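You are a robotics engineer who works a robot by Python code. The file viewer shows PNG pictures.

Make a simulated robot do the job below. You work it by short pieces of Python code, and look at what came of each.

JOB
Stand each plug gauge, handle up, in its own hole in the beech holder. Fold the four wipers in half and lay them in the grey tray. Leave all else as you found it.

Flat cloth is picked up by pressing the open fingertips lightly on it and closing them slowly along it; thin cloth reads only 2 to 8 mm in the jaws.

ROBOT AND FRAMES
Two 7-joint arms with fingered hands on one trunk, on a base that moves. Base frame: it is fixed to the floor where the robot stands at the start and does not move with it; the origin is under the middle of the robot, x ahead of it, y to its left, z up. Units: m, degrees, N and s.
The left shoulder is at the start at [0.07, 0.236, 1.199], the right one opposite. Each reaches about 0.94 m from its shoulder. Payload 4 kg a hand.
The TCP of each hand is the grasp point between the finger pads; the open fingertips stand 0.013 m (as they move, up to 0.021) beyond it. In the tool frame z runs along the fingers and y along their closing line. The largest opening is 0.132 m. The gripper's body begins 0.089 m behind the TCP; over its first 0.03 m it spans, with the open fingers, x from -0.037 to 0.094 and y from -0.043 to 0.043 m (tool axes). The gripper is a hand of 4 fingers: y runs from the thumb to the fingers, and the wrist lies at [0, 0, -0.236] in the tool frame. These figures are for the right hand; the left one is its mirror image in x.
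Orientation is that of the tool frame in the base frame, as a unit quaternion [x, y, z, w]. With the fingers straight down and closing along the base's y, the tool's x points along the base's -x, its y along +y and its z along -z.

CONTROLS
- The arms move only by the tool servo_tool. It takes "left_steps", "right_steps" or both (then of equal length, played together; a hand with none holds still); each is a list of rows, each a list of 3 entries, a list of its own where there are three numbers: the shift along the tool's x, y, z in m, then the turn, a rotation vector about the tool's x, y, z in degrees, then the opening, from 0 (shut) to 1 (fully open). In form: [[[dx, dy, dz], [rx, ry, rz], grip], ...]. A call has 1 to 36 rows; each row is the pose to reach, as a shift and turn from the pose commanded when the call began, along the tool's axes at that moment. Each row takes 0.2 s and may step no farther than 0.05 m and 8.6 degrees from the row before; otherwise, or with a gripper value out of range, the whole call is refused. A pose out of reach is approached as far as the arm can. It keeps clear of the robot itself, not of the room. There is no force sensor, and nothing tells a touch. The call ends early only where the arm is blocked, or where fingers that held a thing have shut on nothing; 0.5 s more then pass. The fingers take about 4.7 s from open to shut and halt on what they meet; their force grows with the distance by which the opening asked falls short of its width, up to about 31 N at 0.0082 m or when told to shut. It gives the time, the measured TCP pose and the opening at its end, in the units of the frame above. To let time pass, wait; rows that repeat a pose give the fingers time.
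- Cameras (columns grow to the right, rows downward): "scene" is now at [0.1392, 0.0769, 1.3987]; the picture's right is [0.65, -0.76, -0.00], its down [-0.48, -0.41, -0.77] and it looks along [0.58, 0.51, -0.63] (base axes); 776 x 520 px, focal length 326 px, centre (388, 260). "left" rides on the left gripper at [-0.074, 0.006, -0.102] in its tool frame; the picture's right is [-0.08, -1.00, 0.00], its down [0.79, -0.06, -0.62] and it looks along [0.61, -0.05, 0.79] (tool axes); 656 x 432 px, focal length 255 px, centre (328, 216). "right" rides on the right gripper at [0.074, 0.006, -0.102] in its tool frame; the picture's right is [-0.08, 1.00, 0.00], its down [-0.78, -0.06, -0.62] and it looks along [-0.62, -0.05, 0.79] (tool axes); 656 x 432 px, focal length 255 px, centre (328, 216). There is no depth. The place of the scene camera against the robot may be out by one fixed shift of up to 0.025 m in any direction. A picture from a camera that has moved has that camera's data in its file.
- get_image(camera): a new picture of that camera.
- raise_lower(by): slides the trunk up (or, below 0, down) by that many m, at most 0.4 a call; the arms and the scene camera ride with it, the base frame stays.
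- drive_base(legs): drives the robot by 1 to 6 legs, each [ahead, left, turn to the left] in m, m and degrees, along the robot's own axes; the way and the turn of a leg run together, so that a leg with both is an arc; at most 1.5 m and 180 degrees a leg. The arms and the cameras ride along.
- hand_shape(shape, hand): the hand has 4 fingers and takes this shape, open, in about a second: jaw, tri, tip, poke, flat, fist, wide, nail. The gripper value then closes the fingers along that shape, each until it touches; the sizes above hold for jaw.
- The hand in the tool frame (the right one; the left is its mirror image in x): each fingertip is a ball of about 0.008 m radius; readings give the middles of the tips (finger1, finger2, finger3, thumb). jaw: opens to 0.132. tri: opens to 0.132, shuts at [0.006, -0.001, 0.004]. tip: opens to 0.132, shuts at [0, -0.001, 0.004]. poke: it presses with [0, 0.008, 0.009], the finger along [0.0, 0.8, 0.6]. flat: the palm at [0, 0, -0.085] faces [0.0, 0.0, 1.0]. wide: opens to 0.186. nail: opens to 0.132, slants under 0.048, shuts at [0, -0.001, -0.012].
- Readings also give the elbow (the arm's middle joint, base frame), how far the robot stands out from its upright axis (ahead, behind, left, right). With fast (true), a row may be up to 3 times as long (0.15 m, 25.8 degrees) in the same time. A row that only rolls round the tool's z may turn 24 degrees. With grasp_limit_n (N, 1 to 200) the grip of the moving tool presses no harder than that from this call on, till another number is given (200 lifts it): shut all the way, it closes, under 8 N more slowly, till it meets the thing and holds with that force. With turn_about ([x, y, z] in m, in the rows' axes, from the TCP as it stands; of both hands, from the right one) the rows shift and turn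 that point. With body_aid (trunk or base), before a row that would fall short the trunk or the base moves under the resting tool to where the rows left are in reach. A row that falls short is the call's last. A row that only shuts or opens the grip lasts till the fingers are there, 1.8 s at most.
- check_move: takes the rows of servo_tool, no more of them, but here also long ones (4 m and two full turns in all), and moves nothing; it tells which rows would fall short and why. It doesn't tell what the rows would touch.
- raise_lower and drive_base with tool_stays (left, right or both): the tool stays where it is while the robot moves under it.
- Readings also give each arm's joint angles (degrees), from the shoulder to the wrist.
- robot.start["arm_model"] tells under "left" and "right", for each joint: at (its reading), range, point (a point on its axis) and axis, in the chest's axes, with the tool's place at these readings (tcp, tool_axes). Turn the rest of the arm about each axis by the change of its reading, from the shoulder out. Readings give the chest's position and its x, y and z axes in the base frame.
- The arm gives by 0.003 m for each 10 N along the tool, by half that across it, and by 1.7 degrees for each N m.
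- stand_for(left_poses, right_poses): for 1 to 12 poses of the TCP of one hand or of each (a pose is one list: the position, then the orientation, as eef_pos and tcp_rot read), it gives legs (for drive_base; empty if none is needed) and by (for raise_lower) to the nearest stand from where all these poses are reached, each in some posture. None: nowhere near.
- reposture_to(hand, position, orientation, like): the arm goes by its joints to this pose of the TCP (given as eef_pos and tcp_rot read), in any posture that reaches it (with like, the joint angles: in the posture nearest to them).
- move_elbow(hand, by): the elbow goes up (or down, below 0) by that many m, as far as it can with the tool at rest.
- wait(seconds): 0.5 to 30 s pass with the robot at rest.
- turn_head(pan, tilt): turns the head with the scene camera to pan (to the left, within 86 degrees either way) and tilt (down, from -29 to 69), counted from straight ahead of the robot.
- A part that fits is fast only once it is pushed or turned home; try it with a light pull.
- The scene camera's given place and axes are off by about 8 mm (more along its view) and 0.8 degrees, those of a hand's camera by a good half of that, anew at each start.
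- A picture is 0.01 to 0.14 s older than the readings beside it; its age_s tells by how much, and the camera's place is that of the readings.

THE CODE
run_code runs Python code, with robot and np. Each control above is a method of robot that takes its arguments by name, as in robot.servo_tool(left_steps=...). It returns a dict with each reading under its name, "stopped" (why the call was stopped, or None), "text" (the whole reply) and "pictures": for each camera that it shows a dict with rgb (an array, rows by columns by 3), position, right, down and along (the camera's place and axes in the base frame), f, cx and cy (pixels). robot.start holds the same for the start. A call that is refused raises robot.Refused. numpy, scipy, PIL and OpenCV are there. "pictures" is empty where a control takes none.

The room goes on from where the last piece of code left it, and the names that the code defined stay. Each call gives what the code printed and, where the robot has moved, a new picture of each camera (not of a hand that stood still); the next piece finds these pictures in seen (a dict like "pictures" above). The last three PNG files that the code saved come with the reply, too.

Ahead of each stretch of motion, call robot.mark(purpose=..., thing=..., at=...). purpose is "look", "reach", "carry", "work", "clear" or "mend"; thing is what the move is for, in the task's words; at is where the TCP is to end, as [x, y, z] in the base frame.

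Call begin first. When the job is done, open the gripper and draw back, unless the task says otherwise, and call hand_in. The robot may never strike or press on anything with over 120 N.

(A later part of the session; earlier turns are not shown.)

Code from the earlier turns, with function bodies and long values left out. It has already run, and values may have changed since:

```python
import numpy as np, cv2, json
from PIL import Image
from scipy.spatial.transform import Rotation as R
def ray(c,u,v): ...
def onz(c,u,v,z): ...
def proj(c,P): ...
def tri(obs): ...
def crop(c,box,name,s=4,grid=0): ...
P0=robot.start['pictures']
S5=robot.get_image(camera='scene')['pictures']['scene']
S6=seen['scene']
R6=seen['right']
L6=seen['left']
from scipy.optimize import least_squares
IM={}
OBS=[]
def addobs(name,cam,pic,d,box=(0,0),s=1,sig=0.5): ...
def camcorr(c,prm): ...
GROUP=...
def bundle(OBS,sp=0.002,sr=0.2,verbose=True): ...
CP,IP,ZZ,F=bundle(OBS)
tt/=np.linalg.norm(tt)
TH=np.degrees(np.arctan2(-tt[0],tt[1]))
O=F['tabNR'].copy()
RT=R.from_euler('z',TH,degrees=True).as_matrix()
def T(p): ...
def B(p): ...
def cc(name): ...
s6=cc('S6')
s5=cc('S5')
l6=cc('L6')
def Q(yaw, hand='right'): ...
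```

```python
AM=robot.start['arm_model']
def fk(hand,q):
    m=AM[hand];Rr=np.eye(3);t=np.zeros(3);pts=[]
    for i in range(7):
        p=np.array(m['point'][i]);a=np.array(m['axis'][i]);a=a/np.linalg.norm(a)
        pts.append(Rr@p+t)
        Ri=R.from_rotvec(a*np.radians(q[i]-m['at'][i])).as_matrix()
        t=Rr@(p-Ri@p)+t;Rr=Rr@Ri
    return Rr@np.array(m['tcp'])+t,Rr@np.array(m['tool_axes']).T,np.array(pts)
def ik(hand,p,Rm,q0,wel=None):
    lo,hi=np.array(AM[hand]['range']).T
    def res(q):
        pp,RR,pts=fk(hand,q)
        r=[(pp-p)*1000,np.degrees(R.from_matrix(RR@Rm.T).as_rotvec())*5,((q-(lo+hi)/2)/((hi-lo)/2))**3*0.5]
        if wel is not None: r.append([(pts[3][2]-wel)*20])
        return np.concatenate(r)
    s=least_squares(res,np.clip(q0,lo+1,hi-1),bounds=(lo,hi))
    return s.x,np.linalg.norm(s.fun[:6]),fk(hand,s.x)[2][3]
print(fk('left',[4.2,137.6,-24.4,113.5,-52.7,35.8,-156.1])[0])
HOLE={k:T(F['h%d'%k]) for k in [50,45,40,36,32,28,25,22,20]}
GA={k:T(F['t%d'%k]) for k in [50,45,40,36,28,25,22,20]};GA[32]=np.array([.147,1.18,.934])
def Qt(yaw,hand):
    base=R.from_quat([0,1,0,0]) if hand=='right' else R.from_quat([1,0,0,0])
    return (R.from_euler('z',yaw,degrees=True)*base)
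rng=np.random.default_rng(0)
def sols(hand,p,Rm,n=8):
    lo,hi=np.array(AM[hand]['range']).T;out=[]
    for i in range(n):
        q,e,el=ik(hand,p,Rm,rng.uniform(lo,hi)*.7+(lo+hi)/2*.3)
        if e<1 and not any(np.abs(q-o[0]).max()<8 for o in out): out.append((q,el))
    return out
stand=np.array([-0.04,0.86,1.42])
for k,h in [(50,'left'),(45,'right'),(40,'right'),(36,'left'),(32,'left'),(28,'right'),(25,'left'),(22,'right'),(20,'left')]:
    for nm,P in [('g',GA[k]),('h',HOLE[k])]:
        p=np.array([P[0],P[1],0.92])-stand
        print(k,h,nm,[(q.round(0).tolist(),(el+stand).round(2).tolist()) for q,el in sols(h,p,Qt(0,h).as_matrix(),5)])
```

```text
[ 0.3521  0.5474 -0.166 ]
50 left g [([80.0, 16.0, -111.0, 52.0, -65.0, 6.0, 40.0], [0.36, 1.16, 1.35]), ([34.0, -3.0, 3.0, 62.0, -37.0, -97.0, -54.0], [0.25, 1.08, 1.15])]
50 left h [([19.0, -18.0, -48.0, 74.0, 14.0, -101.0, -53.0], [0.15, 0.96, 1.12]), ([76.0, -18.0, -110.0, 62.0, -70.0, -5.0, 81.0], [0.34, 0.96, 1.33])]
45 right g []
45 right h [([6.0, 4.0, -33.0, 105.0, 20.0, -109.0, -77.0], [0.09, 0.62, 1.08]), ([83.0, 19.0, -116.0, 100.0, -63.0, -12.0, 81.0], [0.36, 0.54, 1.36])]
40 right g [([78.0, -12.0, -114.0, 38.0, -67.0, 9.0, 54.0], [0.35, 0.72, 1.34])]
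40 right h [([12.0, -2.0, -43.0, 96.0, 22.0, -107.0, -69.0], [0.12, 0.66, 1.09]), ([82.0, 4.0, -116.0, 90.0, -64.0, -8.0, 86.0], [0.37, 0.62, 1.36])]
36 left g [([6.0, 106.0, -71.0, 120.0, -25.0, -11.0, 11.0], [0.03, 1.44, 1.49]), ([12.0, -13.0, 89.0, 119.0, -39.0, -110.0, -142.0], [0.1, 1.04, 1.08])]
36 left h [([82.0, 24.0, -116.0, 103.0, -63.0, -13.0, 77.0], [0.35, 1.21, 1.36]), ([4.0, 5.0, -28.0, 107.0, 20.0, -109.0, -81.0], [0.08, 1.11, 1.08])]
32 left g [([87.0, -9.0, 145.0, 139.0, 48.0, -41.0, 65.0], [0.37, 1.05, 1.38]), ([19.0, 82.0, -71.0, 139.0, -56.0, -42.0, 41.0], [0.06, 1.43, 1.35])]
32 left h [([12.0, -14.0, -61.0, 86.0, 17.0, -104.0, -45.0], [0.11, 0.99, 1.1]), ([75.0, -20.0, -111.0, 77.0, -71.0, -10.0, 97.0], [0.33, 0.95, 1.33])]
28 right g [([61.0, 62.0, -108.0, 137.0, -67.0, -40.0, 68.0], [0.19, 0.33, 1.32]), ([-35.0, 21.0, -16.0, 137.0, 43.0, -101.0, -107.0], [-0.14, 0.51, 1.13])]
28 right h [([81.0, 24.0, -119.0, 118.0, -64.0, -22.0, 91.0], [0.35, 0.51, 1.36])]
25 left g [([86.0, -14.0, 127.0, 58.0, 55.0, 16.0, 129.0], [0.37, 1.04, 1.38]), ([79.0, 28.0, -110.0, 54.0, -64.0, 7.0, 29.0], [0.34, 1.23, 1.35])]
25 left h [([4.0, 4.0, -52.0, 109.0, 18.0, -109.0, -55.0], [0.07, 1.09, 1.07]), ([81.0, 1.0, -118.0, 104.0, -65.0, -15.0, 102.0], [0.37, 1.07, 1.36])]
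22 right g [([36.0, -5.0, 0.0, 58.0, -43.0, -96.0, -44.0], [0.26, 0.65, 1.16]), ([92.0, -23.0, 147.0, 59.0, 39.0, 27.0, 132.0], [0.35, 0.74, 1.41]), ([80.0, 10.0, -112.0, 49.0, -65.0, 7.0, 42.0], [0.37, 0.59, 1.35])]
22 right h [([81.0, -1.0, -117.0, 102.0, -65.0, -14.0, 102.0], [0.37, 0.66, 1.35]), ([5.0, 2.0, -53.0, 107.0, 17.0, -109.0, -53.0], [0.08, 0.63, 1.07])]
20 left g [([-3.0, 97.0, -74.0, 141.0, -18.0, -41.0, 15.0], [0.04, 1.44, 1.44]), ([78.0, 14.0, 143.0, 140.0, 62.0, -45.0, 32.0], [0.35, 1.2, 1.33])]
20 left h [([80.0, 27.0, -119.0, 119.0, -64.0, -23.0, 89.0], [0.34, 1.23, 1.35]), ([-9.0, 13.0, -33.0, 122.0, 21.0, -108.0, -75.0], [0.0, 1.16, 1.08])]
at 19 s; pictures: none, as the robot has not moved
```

```python
stand=np.array([-0.05,0.83,1.439])
seed={'left':[50,50,-100,100,-60,-10,50],'right':[50,50,-100,100,-60,-10,50]}
for k,h,yaw in [(50,'left',0),(45,'right',45),(40,'left',0),(36,'left',-45),(32,'left',-90),(28,'right',20),(25,'left',0),(22,'right',0),(20,'left',-90)]:
    for nm,P,yw in [('g',GA[k],yaw),('h',HOLE[k],0)]:
        p=np.array([P[0],P[1],0.915])-stand
        q,e,el=ik(h,p,Qt(yw,h).as_matrix(),np.array(seed[h],float))
        print(k,h,nm,q.round(0),round(e,2),(el+stand).round(2))
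```

```text
50 left g [  76.   15. -109.   43.  -65.    6.   32.] 0.0 [0.35 1.12 1.35]
50 left h [  73.  -14. -109.   63.  -69.   -8.   78.] 0.0 [0.33 0.95 1.33]
45 right g [  59.   25. -137.  140.  -72.  -63.   72.] 0.01 [0.28 0.47 1.25]
45 right h [  78.   13. -115.   92.  -63.  -12.   78.] 0.0 [0.35 0.54 1.36]
40 left g [  76.    4. -110.   50.  -65.    2.   48.] 0.0 [0.35 1.06 1.35]
40 left h [  78.   14. -114.   93.  -63.  -12.   78.] 0.0 [0.35 1.12 1.36]
36 left g [  4. 102. -69. 111. -25.  -7. -37.] 0.0 [0.03 1.41 1.48]
36 left h [  77.   29. -113.   99.  -63.  -15.   69.] 0.0 [0.33 1.2  1.36]
32 left g [  9.  84. -63. 132. -48. -38. -59.] 0.0 [0.04 1.41 1.38]
32 left h [  72.  -15. -112.   79.  -70.  -13.   94.] 0.0 [0.33 0.95 1.33]
28 right g [  61.   54. -110.  132.  -66.  -41.   52.] 0.0 [0.21 0.33 1.32]
28 right h [  77.   19. -118.  111.  -64.  -22.   90.] 0.0 [0.34 0.51 1.35]
25 left g [  75.   25. -107.   41.  -64.    8.   20.] 0.0 [0.33 1.18 1.35]
25 left h [  77.    7. -117.  104.  -64.  -19.   95.] 0.0 [0.35 1.08 1.35]
22 right g [  76.    0. -114.   33.  -64.   11.   38.] 0.0 [0.35 0.62 1.34]
22 right h [  76.   -5. -115.   92.  -67.  -15.   97.] 0.0 [0.35 0.65 1.34]
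20 left g [ -3.  97. -73. 134. -18. -36. -78.] 0.0 [0.03 1.41 1.45]
20 left h [  75.   34. -115.  116.  -64.  -26.   79.] 0.0 [0.31 1.23 1.35]
at 19 s; pictures: none, as the robot has not moved
```

```python
LAST={}
def upd(r,show=True):
    global ST
    ST=r
    if show:
        print('t',r['time'],'stopped',r['stopped'],'base',T(list(r['robot x, y, heading'][:2])+[0])[:2],round(r['robot x, y, heading'][2]-TH,2),'chest z',r['chest position'][2])
        for h in ['left','right']:
            p,Rm=pose(h)
            e=(Rm*Qt(0,h).inv()).as_euler('zyx',degrees=True)
            print(' ',h,p,'yaw,tilts',e.round(1),'gap',r[h+'_finger_gap'],'elbow',T(r[h+'_elbow']).round(3),r[h+'_joint angles'])
    return r
RTr=R.from_matrix(RT)
def pose(h): return T(ST[h+'_eef_pos']),RTr.inv()*R.from_quat(ST[h+'_tcp_rot'])
def mark(purpose,thing,at): robot.mark(purpose=purpose,thing=thing,at=[float(round(x,4)) for x in B(at)])
mark('reach','plug gauges',[0.31,1.38,1.27])
r=robot.drive_base(legs=[[0.315,0.077,0.0]]);upd(r)
r=robot.turn_head(pan=0,tilt=60);upd(r,False)
```

```text
t 21.8 stopped None base [-0.0578  0.8304] 0.59 chest z 1.4387
  left [0.2969 1.3895 1.2669] yaw,tilts [-179.    -0.     0.2] gap 0.1318 elbow [0.019 1.313 1.688] [4.1, 137.6, -24.5, 113.4, -52.7, 35.9, -156.2]
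  right [0.4246 0.9078 1.3424] yaw,tilts [0.4 0.6 0. ] gap 0.1318 elbow [0.268 0.643 1.675] [134.9, -2.1, -110.7, 85.9, -70.7, 46.7, 88.0]
at 23 s; pictures: scene, right, left
```

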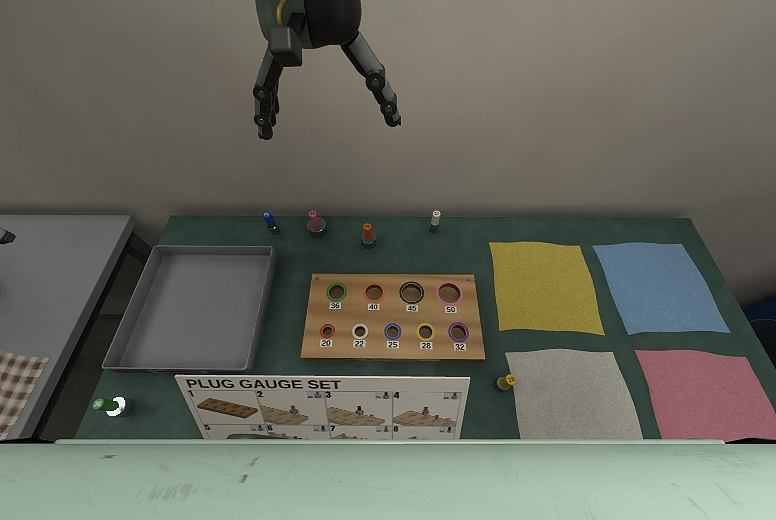

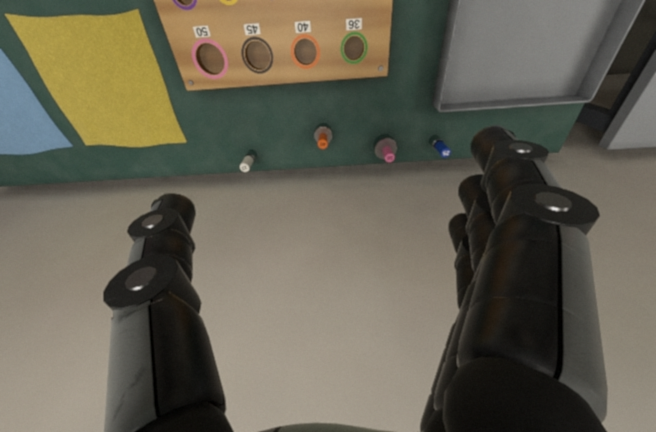

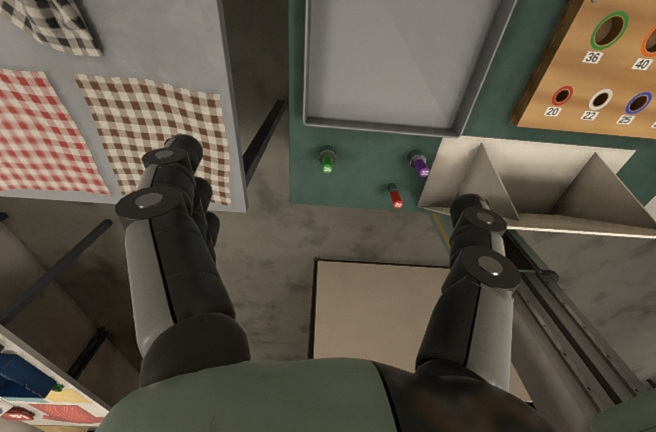

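```python
S7,R7,L7=seen['scene'],seen['right'],seen['left']
from scipy.ndimage import map_coordinates, gaussian_filter1d
def cam(pic,kind): return camcorr(pic,CP[kind])
def sample(c,PT):
    uv=proj(c,B(PT))-0.5
    return np.stack([map_coordinates(c['rgb'][...,i].astype(float),[uv[...,1],uv[...,0]],order=3,mode='constant',cval=0) for i in range(3)],-1)
def rect(c,z,a0,a1,b0,b1,res=0.0005):
    a=np.arange(a1,a0,-res);b=np.arange(b1,b0,-res)
    A,Bb=np.meshgrid(a,b,indexing='ij')
    return np.clip(sample(c,np.stack([A,Bb,np.full_like(A,z)],-1)),0,255).astype(np.uint8)
Image.fromarray(rect(cam(S7,'scene'),ZZ[1],0.22,0.46,0.6,1.06,0.0004)).save('a.png')
crop(L7,(280,0,656,250),'b.png',s=4,grid=20)
crop(R7,(160,0,480,190),'c.png',s=4,grid=20)
```

```text
at 23 s; pictures: a.png, b.png, c.png
```

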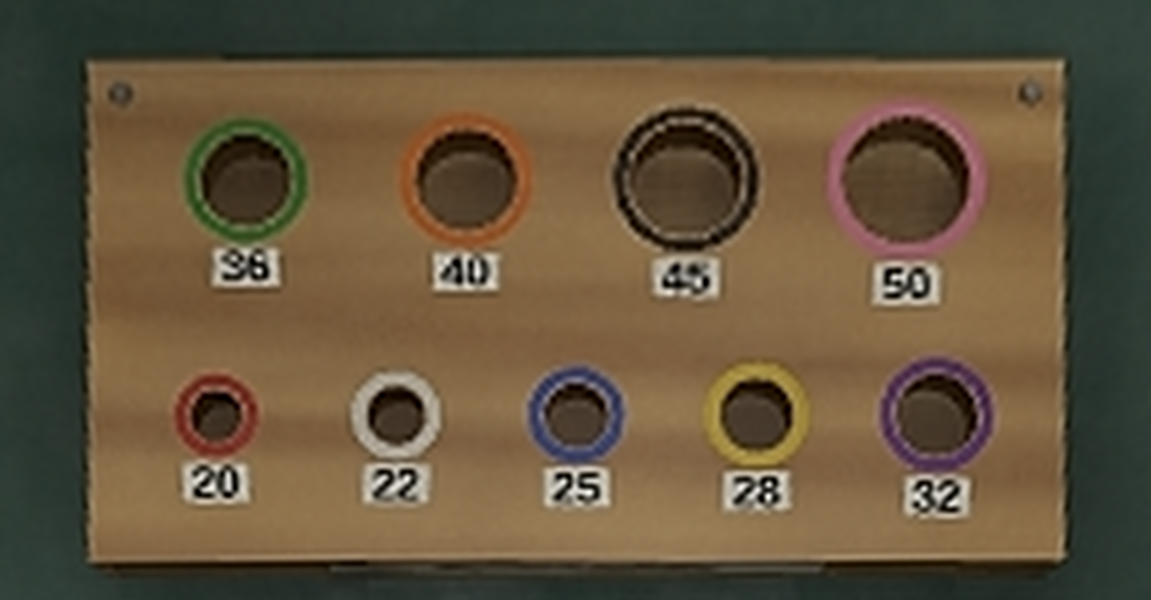

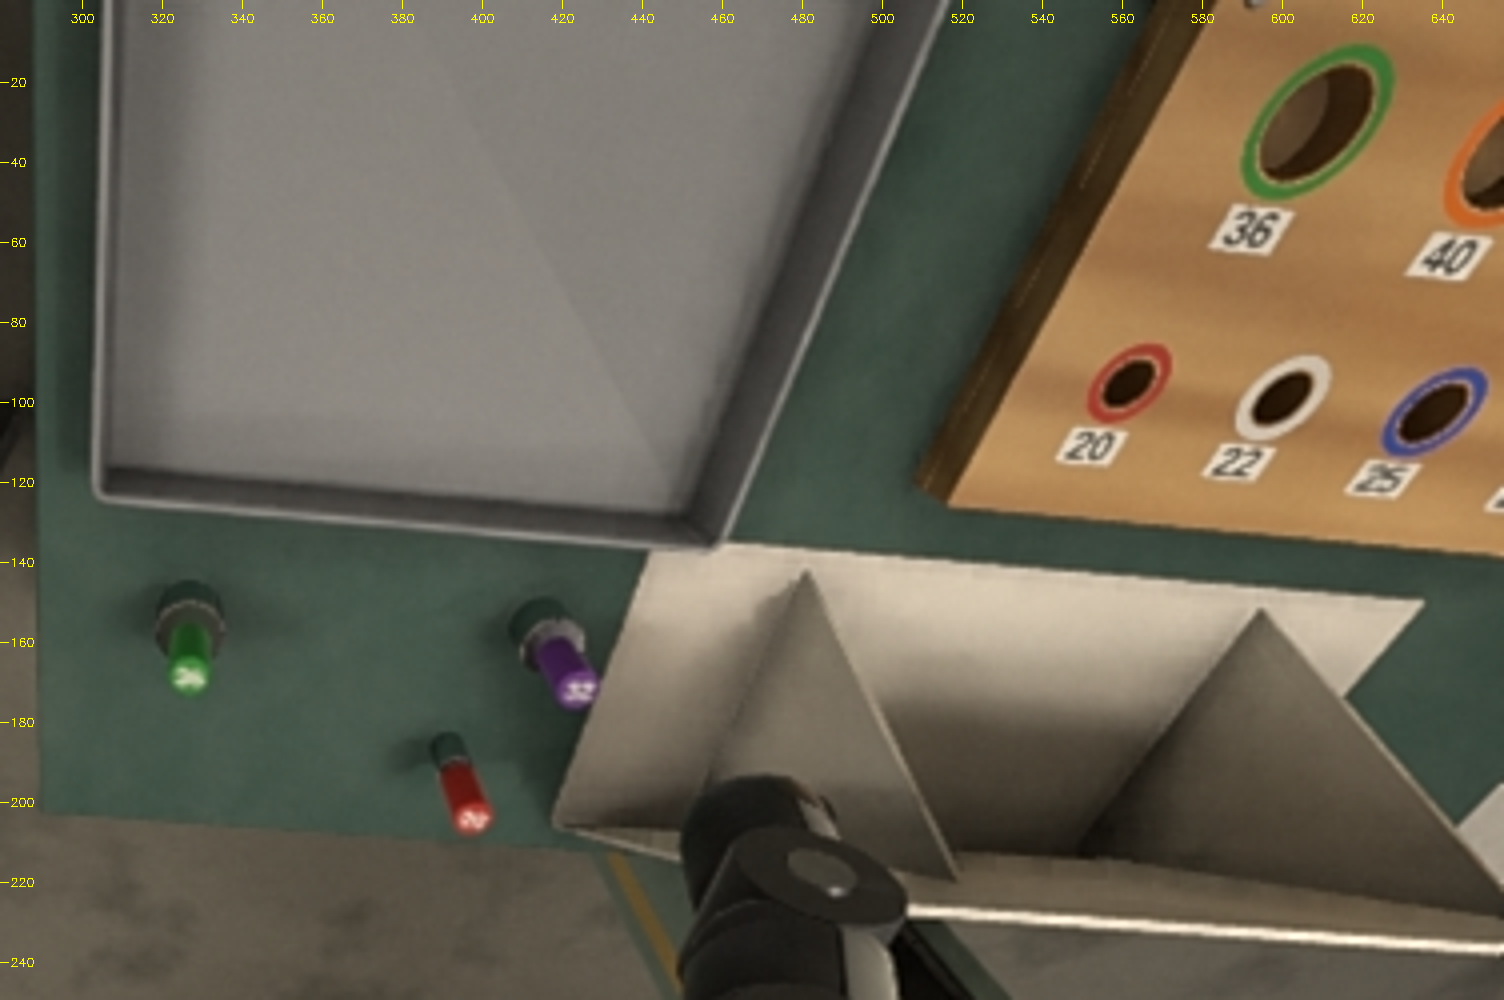

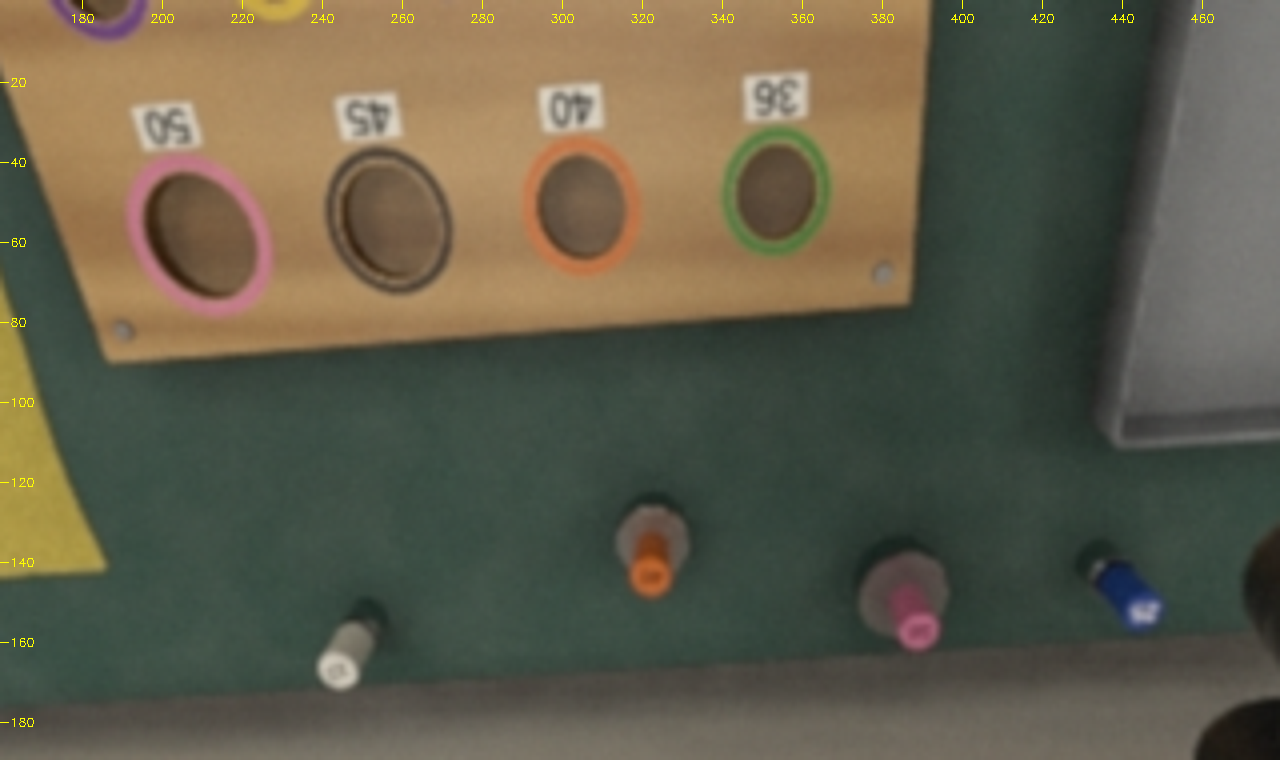

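```python
def edgefit(c,ctr,z,r0,span=0.0025,angs=None,fit_r=True,n=72):
    # circle fit in plane z (table frame) to strongest colour edge near radius r0
    ctr=np.array(ctr[:2],float);r=r0
    th=np.radians(np.arange(0,360,360/n) if angs is None else np.asarray(angs))
    for it in range(3):
        sp=span if it==0 else min(span,0.0018)
        rs=np.arange(r-sp-0.0006,r+sp+0.00061,0.0002)
        P=np.stack([ctr[0]+np.outer(np.cos(th),rs),ctr[1]+np.outer(np.sin(th),rs),np.full((len(th),len(rs)),z)],-1)
        uv=proj(c,B(P));H,W=c['rgb'].shape[:2]
        ok=((uv[...,0]>2)&(uv[...,0]<W-2)&(uv[...,1]>2)&(uv[...,1]<H-2)).all(1)
        S=sample(c,P);g=np.linalg.norm(gaussian_filter1d(S,1.5,axis=1,order=1),axis=2)[:,3:-3]
        i=g.argmax(1);ok&=(i>0)&(i<g.shape[1]-1)
        if ok.sum()<10: return None
        i=np.clip(i,1,g.shape[1]-2);k=np.arange(len(th))
        d=(g[k,i-1]-g[k,i+1])/(2*(g[k,i-1]-2*g[k,i]+g[k,i+1])-1e-9)
        re=rs[3:-3][i]+d*0.0002
        pts=ctr+np.stack([np.cos(th),np.sin(th)],1)*re[:,None];pts=pts[ok]
        f=lambda x:np.linalg.norm(pts-x[:2],axis=1)-(x[2] if fit_r else r0)
        s=least_squares(f,np.r_[ctr,r],loss='cauchy',f_scale=0.0002,x_scale=0.001)
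        ctr=s.x[:2];r=s.x[2] if fit_r else r0
    return ctr,r,int(ok.sum()),float(np.median(np.abs(s.fun)))
def ringobs(name,kind,pic,ks,sig=0.25,verbose=True):
    IM[name]=(kind,pic);c=cam(pic,kind)
    for k in ks:
        e=edgefit(c,HOLE[k],ZZ[1],k/2000+0.007,span=0.003)
        if e is None: continue
        if verbose: print(name,k,((e[0]-HOLE[k][:2])*1000).round(2),'r-',round(e[1]*1000-k/2,2),e[2],round(e[3]*1000,2))
        u,v=proj(c,B([*e[0],ZZ[1]]));OBS.append((name,'h%d'%k,u,v,sig))
addobs('L7','left',L7,dict(t36=(189,677),t32=(578,691),t20=(474,819),hNL=(947,508),trNL=(95,498),trNR=(716,548),tabNL=(41,813),h36=(1317,121),h20=(1129,383),h22=(1283,397),h25=(1434,411)),(280,0),4)
addobs('R7','right',R7,dict(hFL=(911,303),hFR=(108,363),scL=(882,272),scR=(123,330),t22=(338,671),t40=(650,577),t50=(918,631),t25=(1144,612),yFL=(108,570),trFR=(1117,447),h50=(199,235),h45=(389,220),h40=(582,206),h36=(776,191)),(160,0),4)
GROUP['hold'].append('hNL')
ringobs('S7','scene',S7,[50,45,40,36,32,28,25,22,20])
crop(S7,(90,195,520,430),'a.png',s=3.5,grid=20)
```

```text
S7 50 [-2.88 -1.1 ] r- 7.2 60 0.43
S7 45 [-3.39 -0.72] r- 6.21 71 0.22
S7 40 [-3.18 -1.08] r- 6.42 69 0.18
S7 36 [-2.06 -1.58] r- 4.47 65 0.45
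S7 32 [-0.98 -0.01] r- 3.95 50 0.48
S7 28 [-3.34 -0.76] r- 6.7 64 0.19
S7 25 [-3.65 -0.56] r- 6.25 68 0.21
S7 22 [-3.59 -0.43] r- 6.7 69 0.16
S7 20 [-3.87 -0.79] r- 6.35 71 0.14
at 23 s; pictures: a.png
```

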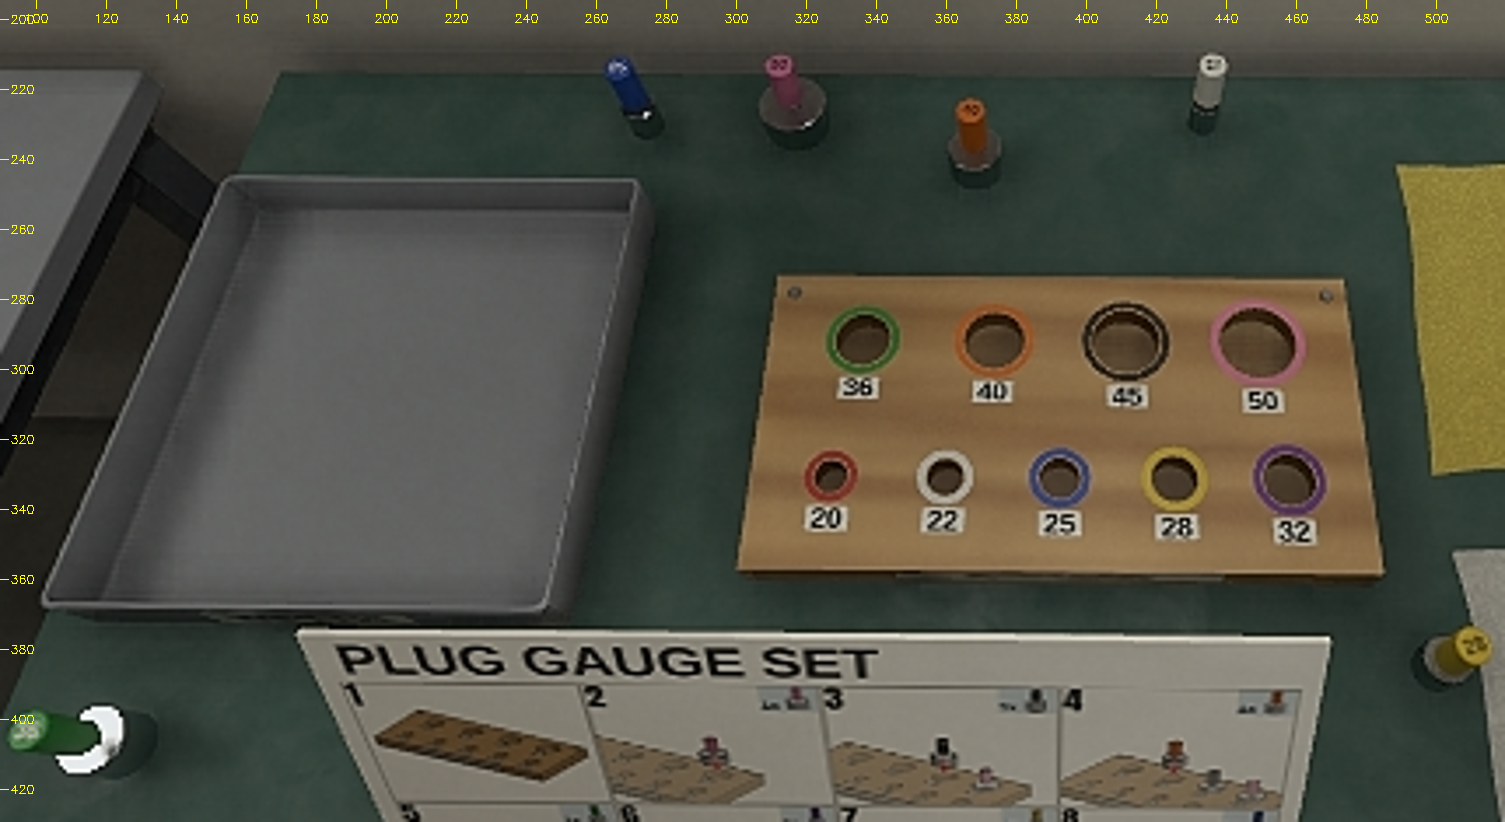

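```python
OBS[:]=[o for o in OBS if o[0]!='S7']
def ringfind(c,k,search=0.009,z=None,angs=None,c0=None):
    z=ZZ[1] if z is None else z
    r=k/2000+0.0065;res=0.0005;m=r+search+0.004
    c0=HOLE[k] if c0 is None else c0
    a=np.arange(-m,m+1e-9,res);A,Bb=np.meshgrid(a,a,indexing='ij')
    S=sample(c,np.stack([A+c0[0],Bb+c0[1],np.full_like(A,z)],-1))
    th=np.radians(np.arange(0,360,6) if angs is None else np.asarray(angs))
    d=np.arange(-search,search+1e-9,res);DA,DB=np.meshgrid(d,d,indexing='ij')
    def at(rr):
        ia=(DA[...,None]+rr*np.cos(th)+m)/res;ib=(DB[...,None]+rr*np.sin(th)+m)/res
        return np.stack([map_coordinates(S[...,i],[ia,ib],order=1) for i in range(3)],-1)
    i1=at(r-0.002);o1=at(r+0.002)
    ch=lambda X:X/(X.sum(-1,keepdims=True)+30)*400
    dd=np.concatenate([(i1-o1)*0.5,ch(i1)-ch(o1)],-1)
    med=np.median(dd,axis=2)
    sc=np.linalg.norm(med,axis=-1)-0.7*np.median(np.linalg.norm(dd-med[:,:,None],axis=-1),axis=2)-0.5*np.median(np.linalg.norm(o1-np.median(o1,axis=2)[:,:,None],axis=-1),axis=2)
    i,j=np.unravel_index(sc.argmax(),sc.shape)
    return edgefit(c,[c0[0]+d[i],c0[1]+d[j]],z,r,span=0.0018,angs=angs,fit_r=angs is None)
def ringobs(name,kind,pic,ks,sig=0.25,verbose=True):
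    IM[name]=(kind,pic);c=cam(pic,kind)
    for k in ks:
        e=ringfind(c,k)
        if e is None: continue
        if verbose: print(name,k,((e[0]-HOLE[k][:2])*1000).round(2),'r-',round(e[1]*1000-k/2,2),e[2],round(e[3]*1000,2))
        u,v=proj(c,B([*e[0],ZZ[1]]))
        OBS[:]=[o for o in OBS if not(o[0]==name and o[1]=='h%d'%k)];OBS.append((name,'h%d'%k,u,v,sig))
ringobs('S7','scene',S7,[50,45,40,36,32,28,25,22,20])
ringobs('R7','right',R7,[50,45,40,36])
ringobs('L7','left',L7,[36,25,22,20])
ringobs('R6','right',R6,[50,45,40,36,32,28,25,22,20])
addobs('S7','scene',S7,dict(t25=(617,67),t50=(779,65),t40=(970,108),t22=(1212,64),t28=(1473,646),t36=(28,731),hFL=(778,275),hFR=(1344,279),hNR=(1385,573),hNL=(736,569),scL=(795,293),scR=(1326,296),cTL=(296,629),cTR=(1331,637),tabFL=(281,72),yFL=(1395,164),yNL=(1432,476),wFL=(1451,550),trNL=(41,606),trNR=(545,613),trFR=(639,179)),(90,195),3.5)
def refit():
    global CP,IP,ZZ,F
    CP,IP,ZZ,F=bundle(OBS)
    for k in HOLE:
        HOLE[k]=T(F['h%d'%k])
        if 't%d'%k in F: GA[k]=T(F['t%d'%k])
refit()
for k in HOLE: print(k,HOLE[k],GA[k])
for f in ['trNL','trNR','trFR','cTL','cTR','hFL','hFR','hNL','hNR']: print(f,T(F[f]))
```

```text
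S7 50 [-3.78 -0.88] r- 6.83 58 0.45
S7 45 [-3.39 -0.72] r- 6.21 71 0.22
S7 40 [-3.18 -1.08] r- 6.42 69 0.18
S7 36 [-3.92 -0.72] r- 6.24 70 0.14
S7 32 [-3.61 -0.22] r- 6.32 69 0.14
S7 28 [-3.34 -0.76] r- 6.7 64 0.19
S7 25 [-3.65 -0.56] r- 6.25 68 0.21
S7 22 [-3.59 -0.43] r- 6.7 69 0.15
S7 20 [-3.87 -0.79] r- 6.35 71 0.13
R7 50 [ 0.52 -2.3 ] r- 7.19 67 0.17
R7 45 [ 0.26 -1.54] r- 6.09 72 0.08
R7 40 [ 0.29 -1.45] r- 6.68 65 0.19
R7 36 [-0.46 -0.56] r- 6.21 68 0.13
L7 36 [0.61 4.49] r- 5.91 71 0.12
L7 25 [2.77 5.57] r- 5.96 72 0.16
L7 22 [2.26 4.89] r- 6.49 69 0.12
L7 20 [1.8  3.79] r- 6.03 71 0.1
R6 50 [ 2.24 -1.36] r- 7.63 69 0.37
R6 45 [ 1.76 -0.56] r- 6.29 72 0.14
R6 40 [ 2.39 -0.78] r- 7.15 70 0.43
R6 36 [1.62 0.36] r- 6.56 72 0.23
R6 32 [ 1.23 -0.84] r- 6.37 72 0.21
R6 28 [ 1.48 -0.9 ] r- 6.89 69 0.13
R6 25 [ 1.49 -0.65] r- 6.31 72 0.18
R6 22 [1.61 0.22] r- 6.94 72 0.15
R6 20 [0.74 0.4 ] r- 6.36 72 0.18
scene [ 0.0469 -0.3427  0.1415] [0.0027 0.0121 0.0062]
right [ 0.0746  0.3911 -0.1961] [ 0.0004 -0.0025  0.0025]
left [ 0.1249 -0.0203  0.4623] [-0.      0.0023 -0.0057]
z [0.8605 0.8923 0.9353]
L0 rms 0.24 [ 0.02 -0.01  0.03] [ 0.0001 -0.0001 -0.0008] []
L6 rms 0.43 [0.01 0.01 0.02] [ 0.0003  0.0001 -0.0003] []
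L7 rms 0.14 [-0.01 -0.    0.06] [-0.0004  0.0011 -0.0008] []
R0 rms 1.06 [ 0.11  0.2  -0.06] [-0.0007  0.0013 -0.0016] []
R6 rms 0.24 [-0.09 -0.08 -0.03] [ 0.0008 -0.0016  0.0015] []
R7 rms 0.15 [ 0.   -0.01  0.04] [ 0.0001 -0.0008  0.0012] []
S5 rms 0.23 [-0.01  0.01 -0.  ] [-0.0003  0.0008  0.0002] []
S6 rms 0.22 [-0.06 -0.02  0.01] [ 0.0002  0.0006 -0.0009] []
S7 rms 0.19 [ 0.07 -0.03  0.01] [ 0.0003 -0.0011  0.0009] []
50 [0.392  0.6976 0.8923] [0.5885 1.0334 0.9352]
45 [0.3918 0.7855 0.8923] [0.0434 0.6401 0.9354]
40 [0.3921 0.8735 0.8924] [0.5496 0.8935 0.9354]
36 [0.3916 0.9615 0.8922] [0.1412 1.3764 0.9354]
32 [0.2981 0.6853 0.8922] [0.1498 1.1875 0.9353]
28 [0.2979 0.7573 0.8924] [0.1923 0.6031 0.9351]
25 [0.2979 0.8292 0.8924] [0.5855 1.1508 0.9353]
22 [0.2978 0.9014 0.8924] [0.5911 0.7201 0.9353]
20 [0.2975 0.9732 0.8922] [0.0705 1.2186 0.9353]
trNL [0.2117 1.4255 0.9046]
trNR [0.2121 1.1302 0.9006]
trFR [0.5082 1.1304 0.9072]
cTL [0.1629 1.1411 1.1087]
cTR [0.1643 0.7208 1.1078]
hFL [0.4398 1.0249 0.8922]
hFR [0.4402 0.6344 0.8923]
hNL [0.2389 1.0244 0.8925]
hNR [0.2403 0.634  0.8922]
at 23 s; pictures: none, as the robot has not moved
```

```python
from scipy.spatial.transform import Slerp
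GR={'left':1.0,'right':1.0}
def dense(h,wps,vmax,wmax,smooth):
    p0,R0=pose(h);P=[p0];Rs=[R0];G=[GR[h]];V=[]
    for w in wps:
        P.append(np.array(w[0],float));Rs.append(w[1] if w[1] is not None else Rs[-1]);G.append(w[2] if w[2] is not None else G[-1]);V.append(w[3] if len(w)>3 else vmax)
    L=[max(np.linalg.norm(P[i+1]-P[i])/V[i],np.degrees((Rs[i].inv()*Rs[i+1]).magnitude())/wmax,abs(G[i+1]-G[i])/0.06,1e-3) for i in range(len(P)-1)]
    s=np.r_[0,np.cumsum(L)];n=600;u=np.linspace(0,s[-1],n)
    Pd=np.stack([np.interp(u,s,np.array(P)[:,i]) for i in range(3)],1);Gd=np.interp(u,s,G)
    q=Slerp(s,R.concatenate(Rs))(u).as_quat()
    for i in range(1,n):
        if q[i]@q[i-1]<0:q[i]=-q[i]
    X=np.c_[Pd,q]
    k=int(min(smooth/s[-1]*n,n//3))
    if k>1 and len(wps)>1:
        Xp=np.r_[2*X[0]-X[k:0:-1],X,2*X[-1]-X[-2:-k-2:-1]]
        w=np.hanning(2*k+1);w/=w.sum()
        X=np.stack([np.convolve(Xp[:,i],w,'valid') for i in range(7)],1)
    return s[-1],X,Gd
def profile(N,ri=1.5,ro=2.0):
    t=np.linspace(0,N,2000);v=np.minimum(1,np.minimum(t/ri+0.15,(N-t)/ro+0.1));c=np.cumsum(v);c=(c-c[0])/(c[-1]-c[0])
    return np.interp(np.arange(1,N+1),t,c)
def plan(left=None,right=None,vmax=0.044,wmax=7.8,smooth=1.5,N=None,hold=0):
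    D={h:dense(h,w,vmax,wmax,smooth) for h,w in (('left',left),('right',right)) if w}
    if N is None: N=int(np.ceil(max(d[0] for d in D.values())+1.5))
    out={};paths={}
    for h,(L,X,Gd) in D.items():
        f=profile(N)*(len(X)-1);idx=np.arange(len(X))
        Y=np.stack([np.interp(f,idx,X[:,i]) for i in range(7)],1);g=np.interp(f,idx,Gd)
        p0,R0=pose(h)
        rows=[[R0.inv().apply(y[:3]-p0).round(5).tolist(),np.degrees((R0.inv()*R.from_quat(y[3:])).as_rotvec()).round(3).tolist(),float(np.clip(gg,0,1))] for y,gg in zip(Y,g)]
        out[h+'_steps']=rows+[rows[-1]]*hold;paths[h]=Y
    return out,paths
def go(left=None,right=None,check=False,show=True,extra={},**kw):
    st,paths=plan(left,right,**kw)
    if check:
        print('rows',len(next(iter(st.values()))),robot.check_move(**st)['text']);return paths
    r=robot.servo_tool(**st,**extra)
    for h in ['left','right']:
        if h+'_steps' in st: GR[h]=st[h+'_steps'][-1][2]
    return upd(r,show)
ZT,ZH,ZG=ZZ
def xy(P,z,da=0,db=0): return np.array([P[0]+da,P[1]+db,z])
OP=0.055/0.132
Lw=[([0.40,1.27,1.16],Qt(-95,'left'),0.72),([0.53,1.09,1.05],Qt(-15,'left'),0.48),(xy(GA[50],0.975,-0.01),Qt(0,'left'),OP)]
Rw=[([0.36,0.64,1.22],Qt(15,'right'),0.8),([0.16,0.55,1.07],Qt(35,'right'),0.55),(xy(GA[45],0.985,0,-0.008),Qt(45,'right'),OP)]
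pp=go(Lw,Rw,check=True)
```

```text
rows 25 left hand would fall short: row 21, 22, 23, 24, 25 (row 21: joint 1, 2 at its end (1 is at the shoulder); short by 0.026 m and 8.0 degrees; another posture of the arm reaches the last pose; with body_aid the robot looks for a place from which the rows are in reach)
right hand would fall short: row 14, 15, 16, 17, 18, 19, 20, 21, 22, 23, 24, 25 (row 14: joint 4, 5 at its end (1 is at the shoulder); short by 0.02 m and 2.0 degrees; the last pose is in reach with the trunk moved by -0.6 m; with body_aid the robot looks for a place from which the rows are in reach)
left fingertips at the last pose, as now bent (base frame): [[0.839, 1.145, 0.971], [0.862, 1.148, 0.971], [0.885, 1.151, 0.971], [0.84, 1.296, 0.972]]
right fingertips at the last pose, as now bent (base frame): [[0.308, 0.772, 0.98], [0.321, 0.791, 0.98], [0.335, 0.809, 0.98], [0.441, 0.702, 0.981]]
at 23 s; pictures: scene
```

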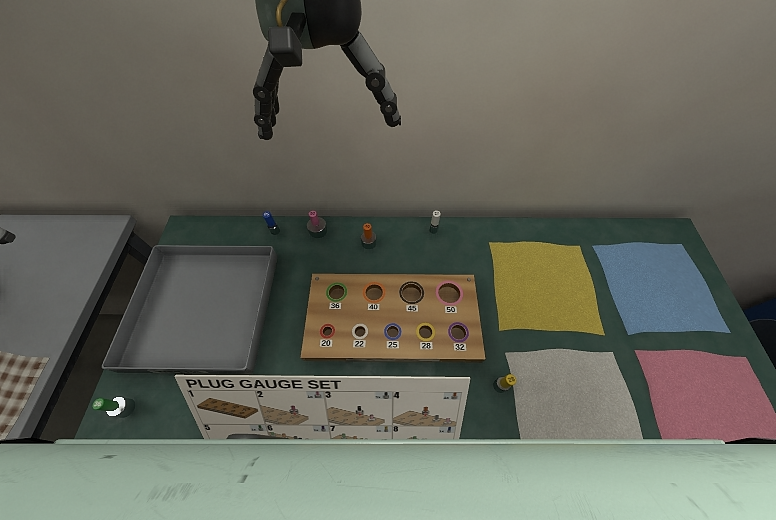

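```python
def Qg(h,yaw,tilt=0):
    # tilt>0: wrist leans toward the camera side
    s=-1 if h=='right' else 1
    return Qt(yaw,h)*R.from_euler('y',s*tilt,degrees=True)
print(Qg('right',0,20).apply([0,0,-1]),Qg('left',0,20).apply([0,0,-1]))
stand=T(ST['chest position'])
def margin(h,q):
    lo,hi=np.array(AM[h]['range']).T;return np.minimum(q-lo,hi-q).min()
for yaw,tilt in [(0,0),(45,0),(90,0),(90,15),(90,25),(0,-15),(0,-25),(120,20),(135,25)]:
    o=[]
    for z in [0.915,0.975]:
        q,e,el=ik('right',xy(GA[45],z)-stand,Qg('right',yaw,tilt).as_matrix(),np.array([40,50,-100,130,-60,-40,50.]))
        o.append((q.round(0).tolist(),round(e,1),(el+stand).round(2).tolist()))
    print(yaw,tilt,*o)
def chk(left=None,right=None,**kw):
    st,paths=plan(left,right,**kw)
    t=robot.check_move(**st)['text']
    print('rows',len(next(iter(st.values()))),'|'.join(l for l in t.split('\n') if 'fingertips' not in l))
for mid in [[0.25,1.38,1.02],[0.32,1.33,1.03],[0.2,1.4,1.0]]:
    chk([(mid,Qt(-110,'left'),0.72),([0.50,1.12,1.0],Qt(-25,'left'),0.48),(xy(GA[50],0.975,-0.01),Qt(0,'left'),OP)])
```

```text
[-0.342   0.      0.9397] [-0.342   0.      0.9397]
0 0 ([57.0, 32.0, -133.0, 141.0, -72.0, -64.0, 110.0], np.float64(0.0), [0.26, 0.43, 1.25]) ([61.0, 20.0, -134.0, 144.0, -84.0, -57.0, 132.0], np.float64(39.8), [0.3, 0.5, 1.26])
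45 0 ([57.0, 31.0, -133.0, 141.0, -72.0, -64.0, 65.0], np.float64(0.0), [0.26, 0.44, 1.25]) ([61.0, 20.0, -134.0, 144.0, -84.0, -57.0, 87.0], np.float64(39.8), [0.3, 0.5, 1.26])
90 0 ([57.0, 31.0, -134.0, 141.0, -72.0, -64.0, 20.0], np.float64(0.0), [0.26, 0.44, 1.25]) ([61.0, 20.0, -134.0, 144.0, -84.0, -57.0, 42.0], np.float64(39.8), [0.3, 0.5, 1.26])
90 15 ([-6.0, 75.0, -73.0, 141.0, -18.0, -49.0, -78.0], np.float64(0.0), [0.01, 0.27, 1.32]) ([-53.0, 29.0, 10.0, 144.0, -84.0, -48.0, -78.0], np.float64(34.3), [-0.21, 0.43, 1.23])
90 25 ([-7.0, 81.0, -75.0, 137.0, -10.0, -31.0, -83.0], np.float64(0.0), [0.01, 0.26, 1.35]) ([-57.0, 26.0, 21.0, 144.0, -84.0, -32.0, -85.0], np.float64(14.4), [-0.23, 0.43, 1.25])
0 -15 ([58.0, 43.0, -121.0, 137.0, -67.0, -40.0, 89.0], np.float64(0.0), [0.24, 0.38, 1.28]) ([53.0, 44.0, -107.0, 144.0, -84.0, -33.0, 100.0], np.float64(15.9), [0.23, 0.38, 1.27])
0 -25 ([60.0, 43.0, -120.0, 131.0, -66.0, -24.0, 84.0], np.float64(0.0), [0.24, 0.38, 1.29]) ([72.0, 42.0, -124.0, 142.0, -67.0, -19.0, 95.0], np.float64(0.0), [0.27, 0.39, 1.34])
120 20 ([6.0, 72.0, -71.0, 138.0, -46.0, -38.0, -85.0], np.float64(0.0), [0.04, 0.28, 1.3]) ([-31.0, 54.0, -13.0, 144.0, -84.0, -35.0, -77.0], np.float64(18.7), [-0.07, 0.32, 1.24])
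135 25 ([23.0, 69.0, -83.0, 134.0, -55.0, -28.0, -89.0], np.float64(0.0), [0.08, 0.28, 1.3]) ([-12.0, 62.0, -31.0, 144.0, -84.0, -27.0, -80.0], np.float64(3.0), [0.0, 0.3, 1.26])
rows 25 every row is in reach
rows 25 left hand would fall short: row 19, 20, 21, 22, 23, 24, 25 (row 19: joint 1, 2 at its end (1 is at the shoulder); short by 0.006 m and 1.0 degrees; another posture of the arm reaches the last pose; with body_aid the robot looks for a place from which the rows are in reach)
rows 25 every row is in reach
at 23 s; pictures: scene
```

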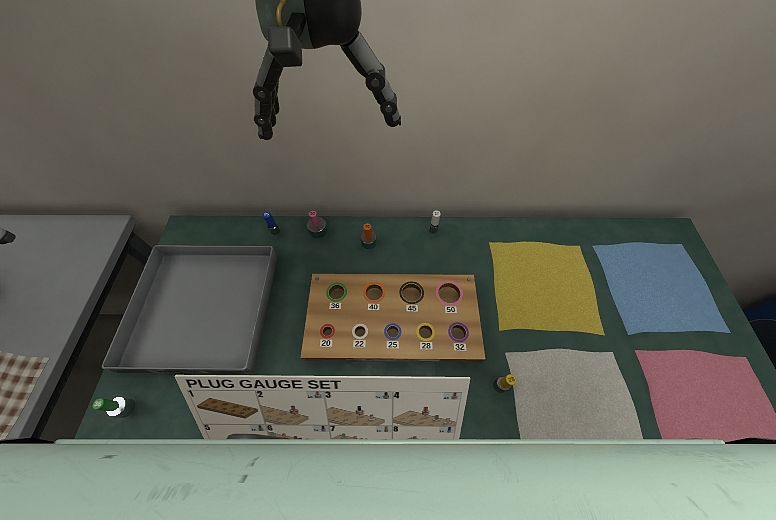

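```python
Lw=[([0.25,1.38,1.03],Qt(-110,'left'),0.72),([0.49,1.13,1.01],Qt(-25,'left'),0.48),(xy(GA[50],0.975,-0.01),Qt(0,'left'),OP)]
for yaw,tilt in [(-20,-30),(0,-30),(-10,-25),(-30,-30)]:
    Rq=Qg('right',yaw,tilt)
    pre=xy(GA[45],0.915)-Rq.apply([0,0,0.06])
    Rw=[([0.34,0.66,1.12],Qg('right',yaw/2,tilt/3),0.8),([0.19,0.59,1.02],Qg('right',yaw,tilt),0.55),(pre,Rq,OP)]
    print(yaw,tilt,pre);chk(Lw,Rw)
    chk(None,Rw+[(xy(GA[45],0.915),Rq,OP)])
    for p in [pre,xy(GA[45],0.915),xy(HOLE[45],0.95)]:
        q,e,el=ik('right',p-stand,Rq.as_matrix(),np.array([60,40,-120,130,-60,-30,80.]));print(q.round(0),e.round(1),(el+stand).round(2))
```

```text
-20 -30 [0.0716 0.6298 0.967 ]
rows 25 every row is in reach
rows 19 every row is in reach
[  64.   59. -111.  136.  -66.  -10.   90.] 0.0 [0.19 0.31 1.34]
[  49.   57. -106.  129.  -63.  -18.   85.] 0.0 [0.17 0.32 1.29]
[  83.   10. -121.   70.  -62.   33.   81.] 0.0 [0.36 0.56 1.38]
0 -30 [0.0734 0.6401 0.967 ]
rows 25 every row is in reach
rows 19 every row is in reach
[  74.   42. -122.  134.  -67.   -8.   88.] 0.0 [0.27 0.38 1.35]
[  61.   42. -120.  128.  -66.  -16.   82.] 0.0 [0.25 0.38 1.29]
[  85.   -1. -130.   62.  -65.   40.   63.] 0.0 [0.36 0.63 1.39]
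-10 -25 [0.0683 0.6357 0.9694]
rows 25 every row is in reach
rows 19 every row is in reach
[  70.   51. -118.  139.  -67.  -16.   93.] 0.0 [0.24 0.35 1.34]
[  55.   50. -114.  132.  -65.  -25.   86.] 0.0 [0.21 0.35 1.29]
[  85.    8. -122.   73.  -63.   29.   76.] 0.0 [0.36 0.58 1.39]
-30 -30 [0.0693 0.6251 0.967 ]
rows 25 every row is in reach
rows 19 every row is in reach
[  55.   67. -102.  137.  -65.  -11.   92.] 0.0 [0.14 0.29 1.34]
[ 40.  63. -98. 130. -61. -19.  86.] 0.0 [0.13 0.3  1.29]
[  81.   16. -116.   74.  -61.   29.   90.] 0.0 [0.35 0.53 1.37]
at 23 s; pictures: scene
```

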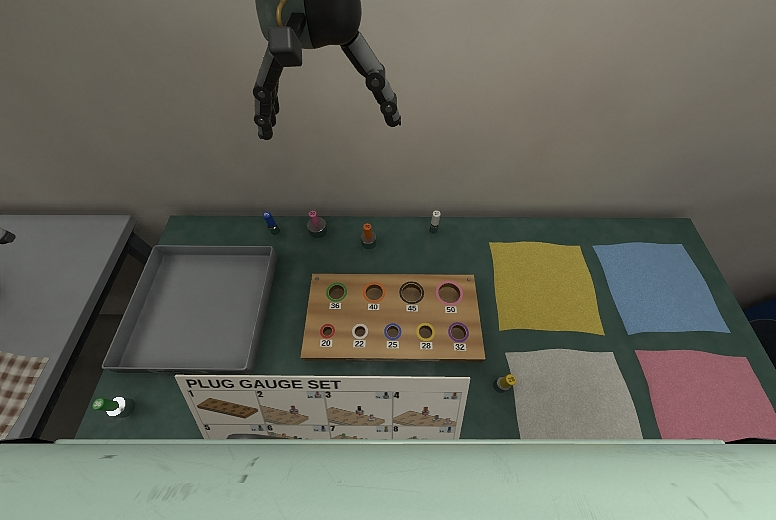

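```python
R45=Qg('right',-20,-30)
pre=xy(GA[45],0.915)-R45.apply([0,0,0.065])
Rw=[([0.34,0.65,1.12],Qg('right',-10,-10),0.75),([0.19,0.585,1.02],R45,0.5),(pre,R45,OP)]
mark('reach','plug gauges 50 and 45',Lw[-1][0])
r=go(Lw,Rw)
```

```text
t 28.7 stopped None base [-0.0579  0.8304] 0.59 chest z 1.4397
  left [0.5783 1.031  0.9747] yaw,tilts [-0.   0.  -0.2] gap 0.0557 elbow [0.339 1.165 1.374] [79.6, 20.6, -100.2, 56.2, -72.8, -0.5, 35.9]
  right [0.0736 0.6279 0.9713] yaw,tilts [-22.9  27.9  11.3] gap 0.0546 elbow [0.214 0.321 1.366] [74.3, 57.5, -124.1, 137.3, -58.8, -9.7, 91.5]
at 29 s; pictures: scene, right, left
```

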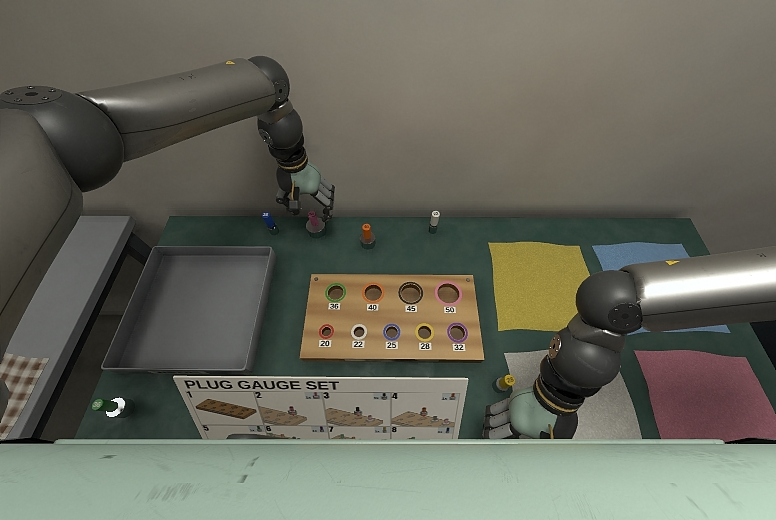

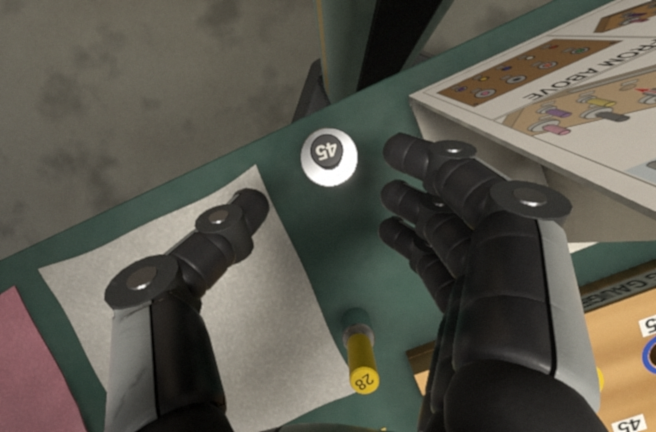

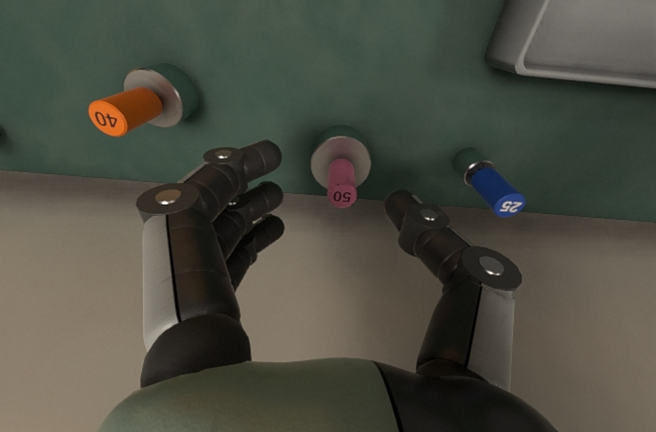

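```python
S8,R8,L8=seen['scene'],seen['right'],seen['left']
crop(L8,(70,40,550,260),'a.png',s=3,grid=20)
crop(R8,(220,100,440,410),'b.png',s=4,grid=20)
print(r['left_fingertips'],r['right_fingertips'])
l8=cam(L8,'left');r8=cam(R8,'right')
for k in [40,50,25]: print(k,proj(l8,B(GA[k])))
for k in [45,28]: print(k,proj(r8,B(GA[k])))
for h,c in [('left',l8),('right',r8)]:
    p,Rm=pose(h);print(h,[proj(c,B(p+Rm.apply(t))).round(1) for t in r[h+'_fingertips']])
```

```text
[[-0.023, 0.0366, 0.0046], [0.0, 0.036, 0.0051], [0.0236, 0.0368, 0.0049], [0.0004, -0.037, 0.003]] [[0.0237, 0.035, 0.0054], [0.0006, 0.0352, 0.0052], [-0.023, 0.0351, 0.0047], [-0.0007, -0.0371, 0.0034]]
40 [ 80.0834 103.7038]
50 [331.4404 181.8262]
25 [505.2878 188.793 ]
45 [324.8763 153.2467]
28 [362.7386 379.8093]
left [array([254.7, 152.9]), array([260.6, 193.9]), array([262.8, 228.3]), array([398.6, 204.7])]
right [array([399.5, 159.9]), array([395.2, 203.5]), array([391.2, 239.4]), array([249.7, 216.1])]
at 29 s; pictures: a.png, b.png
```

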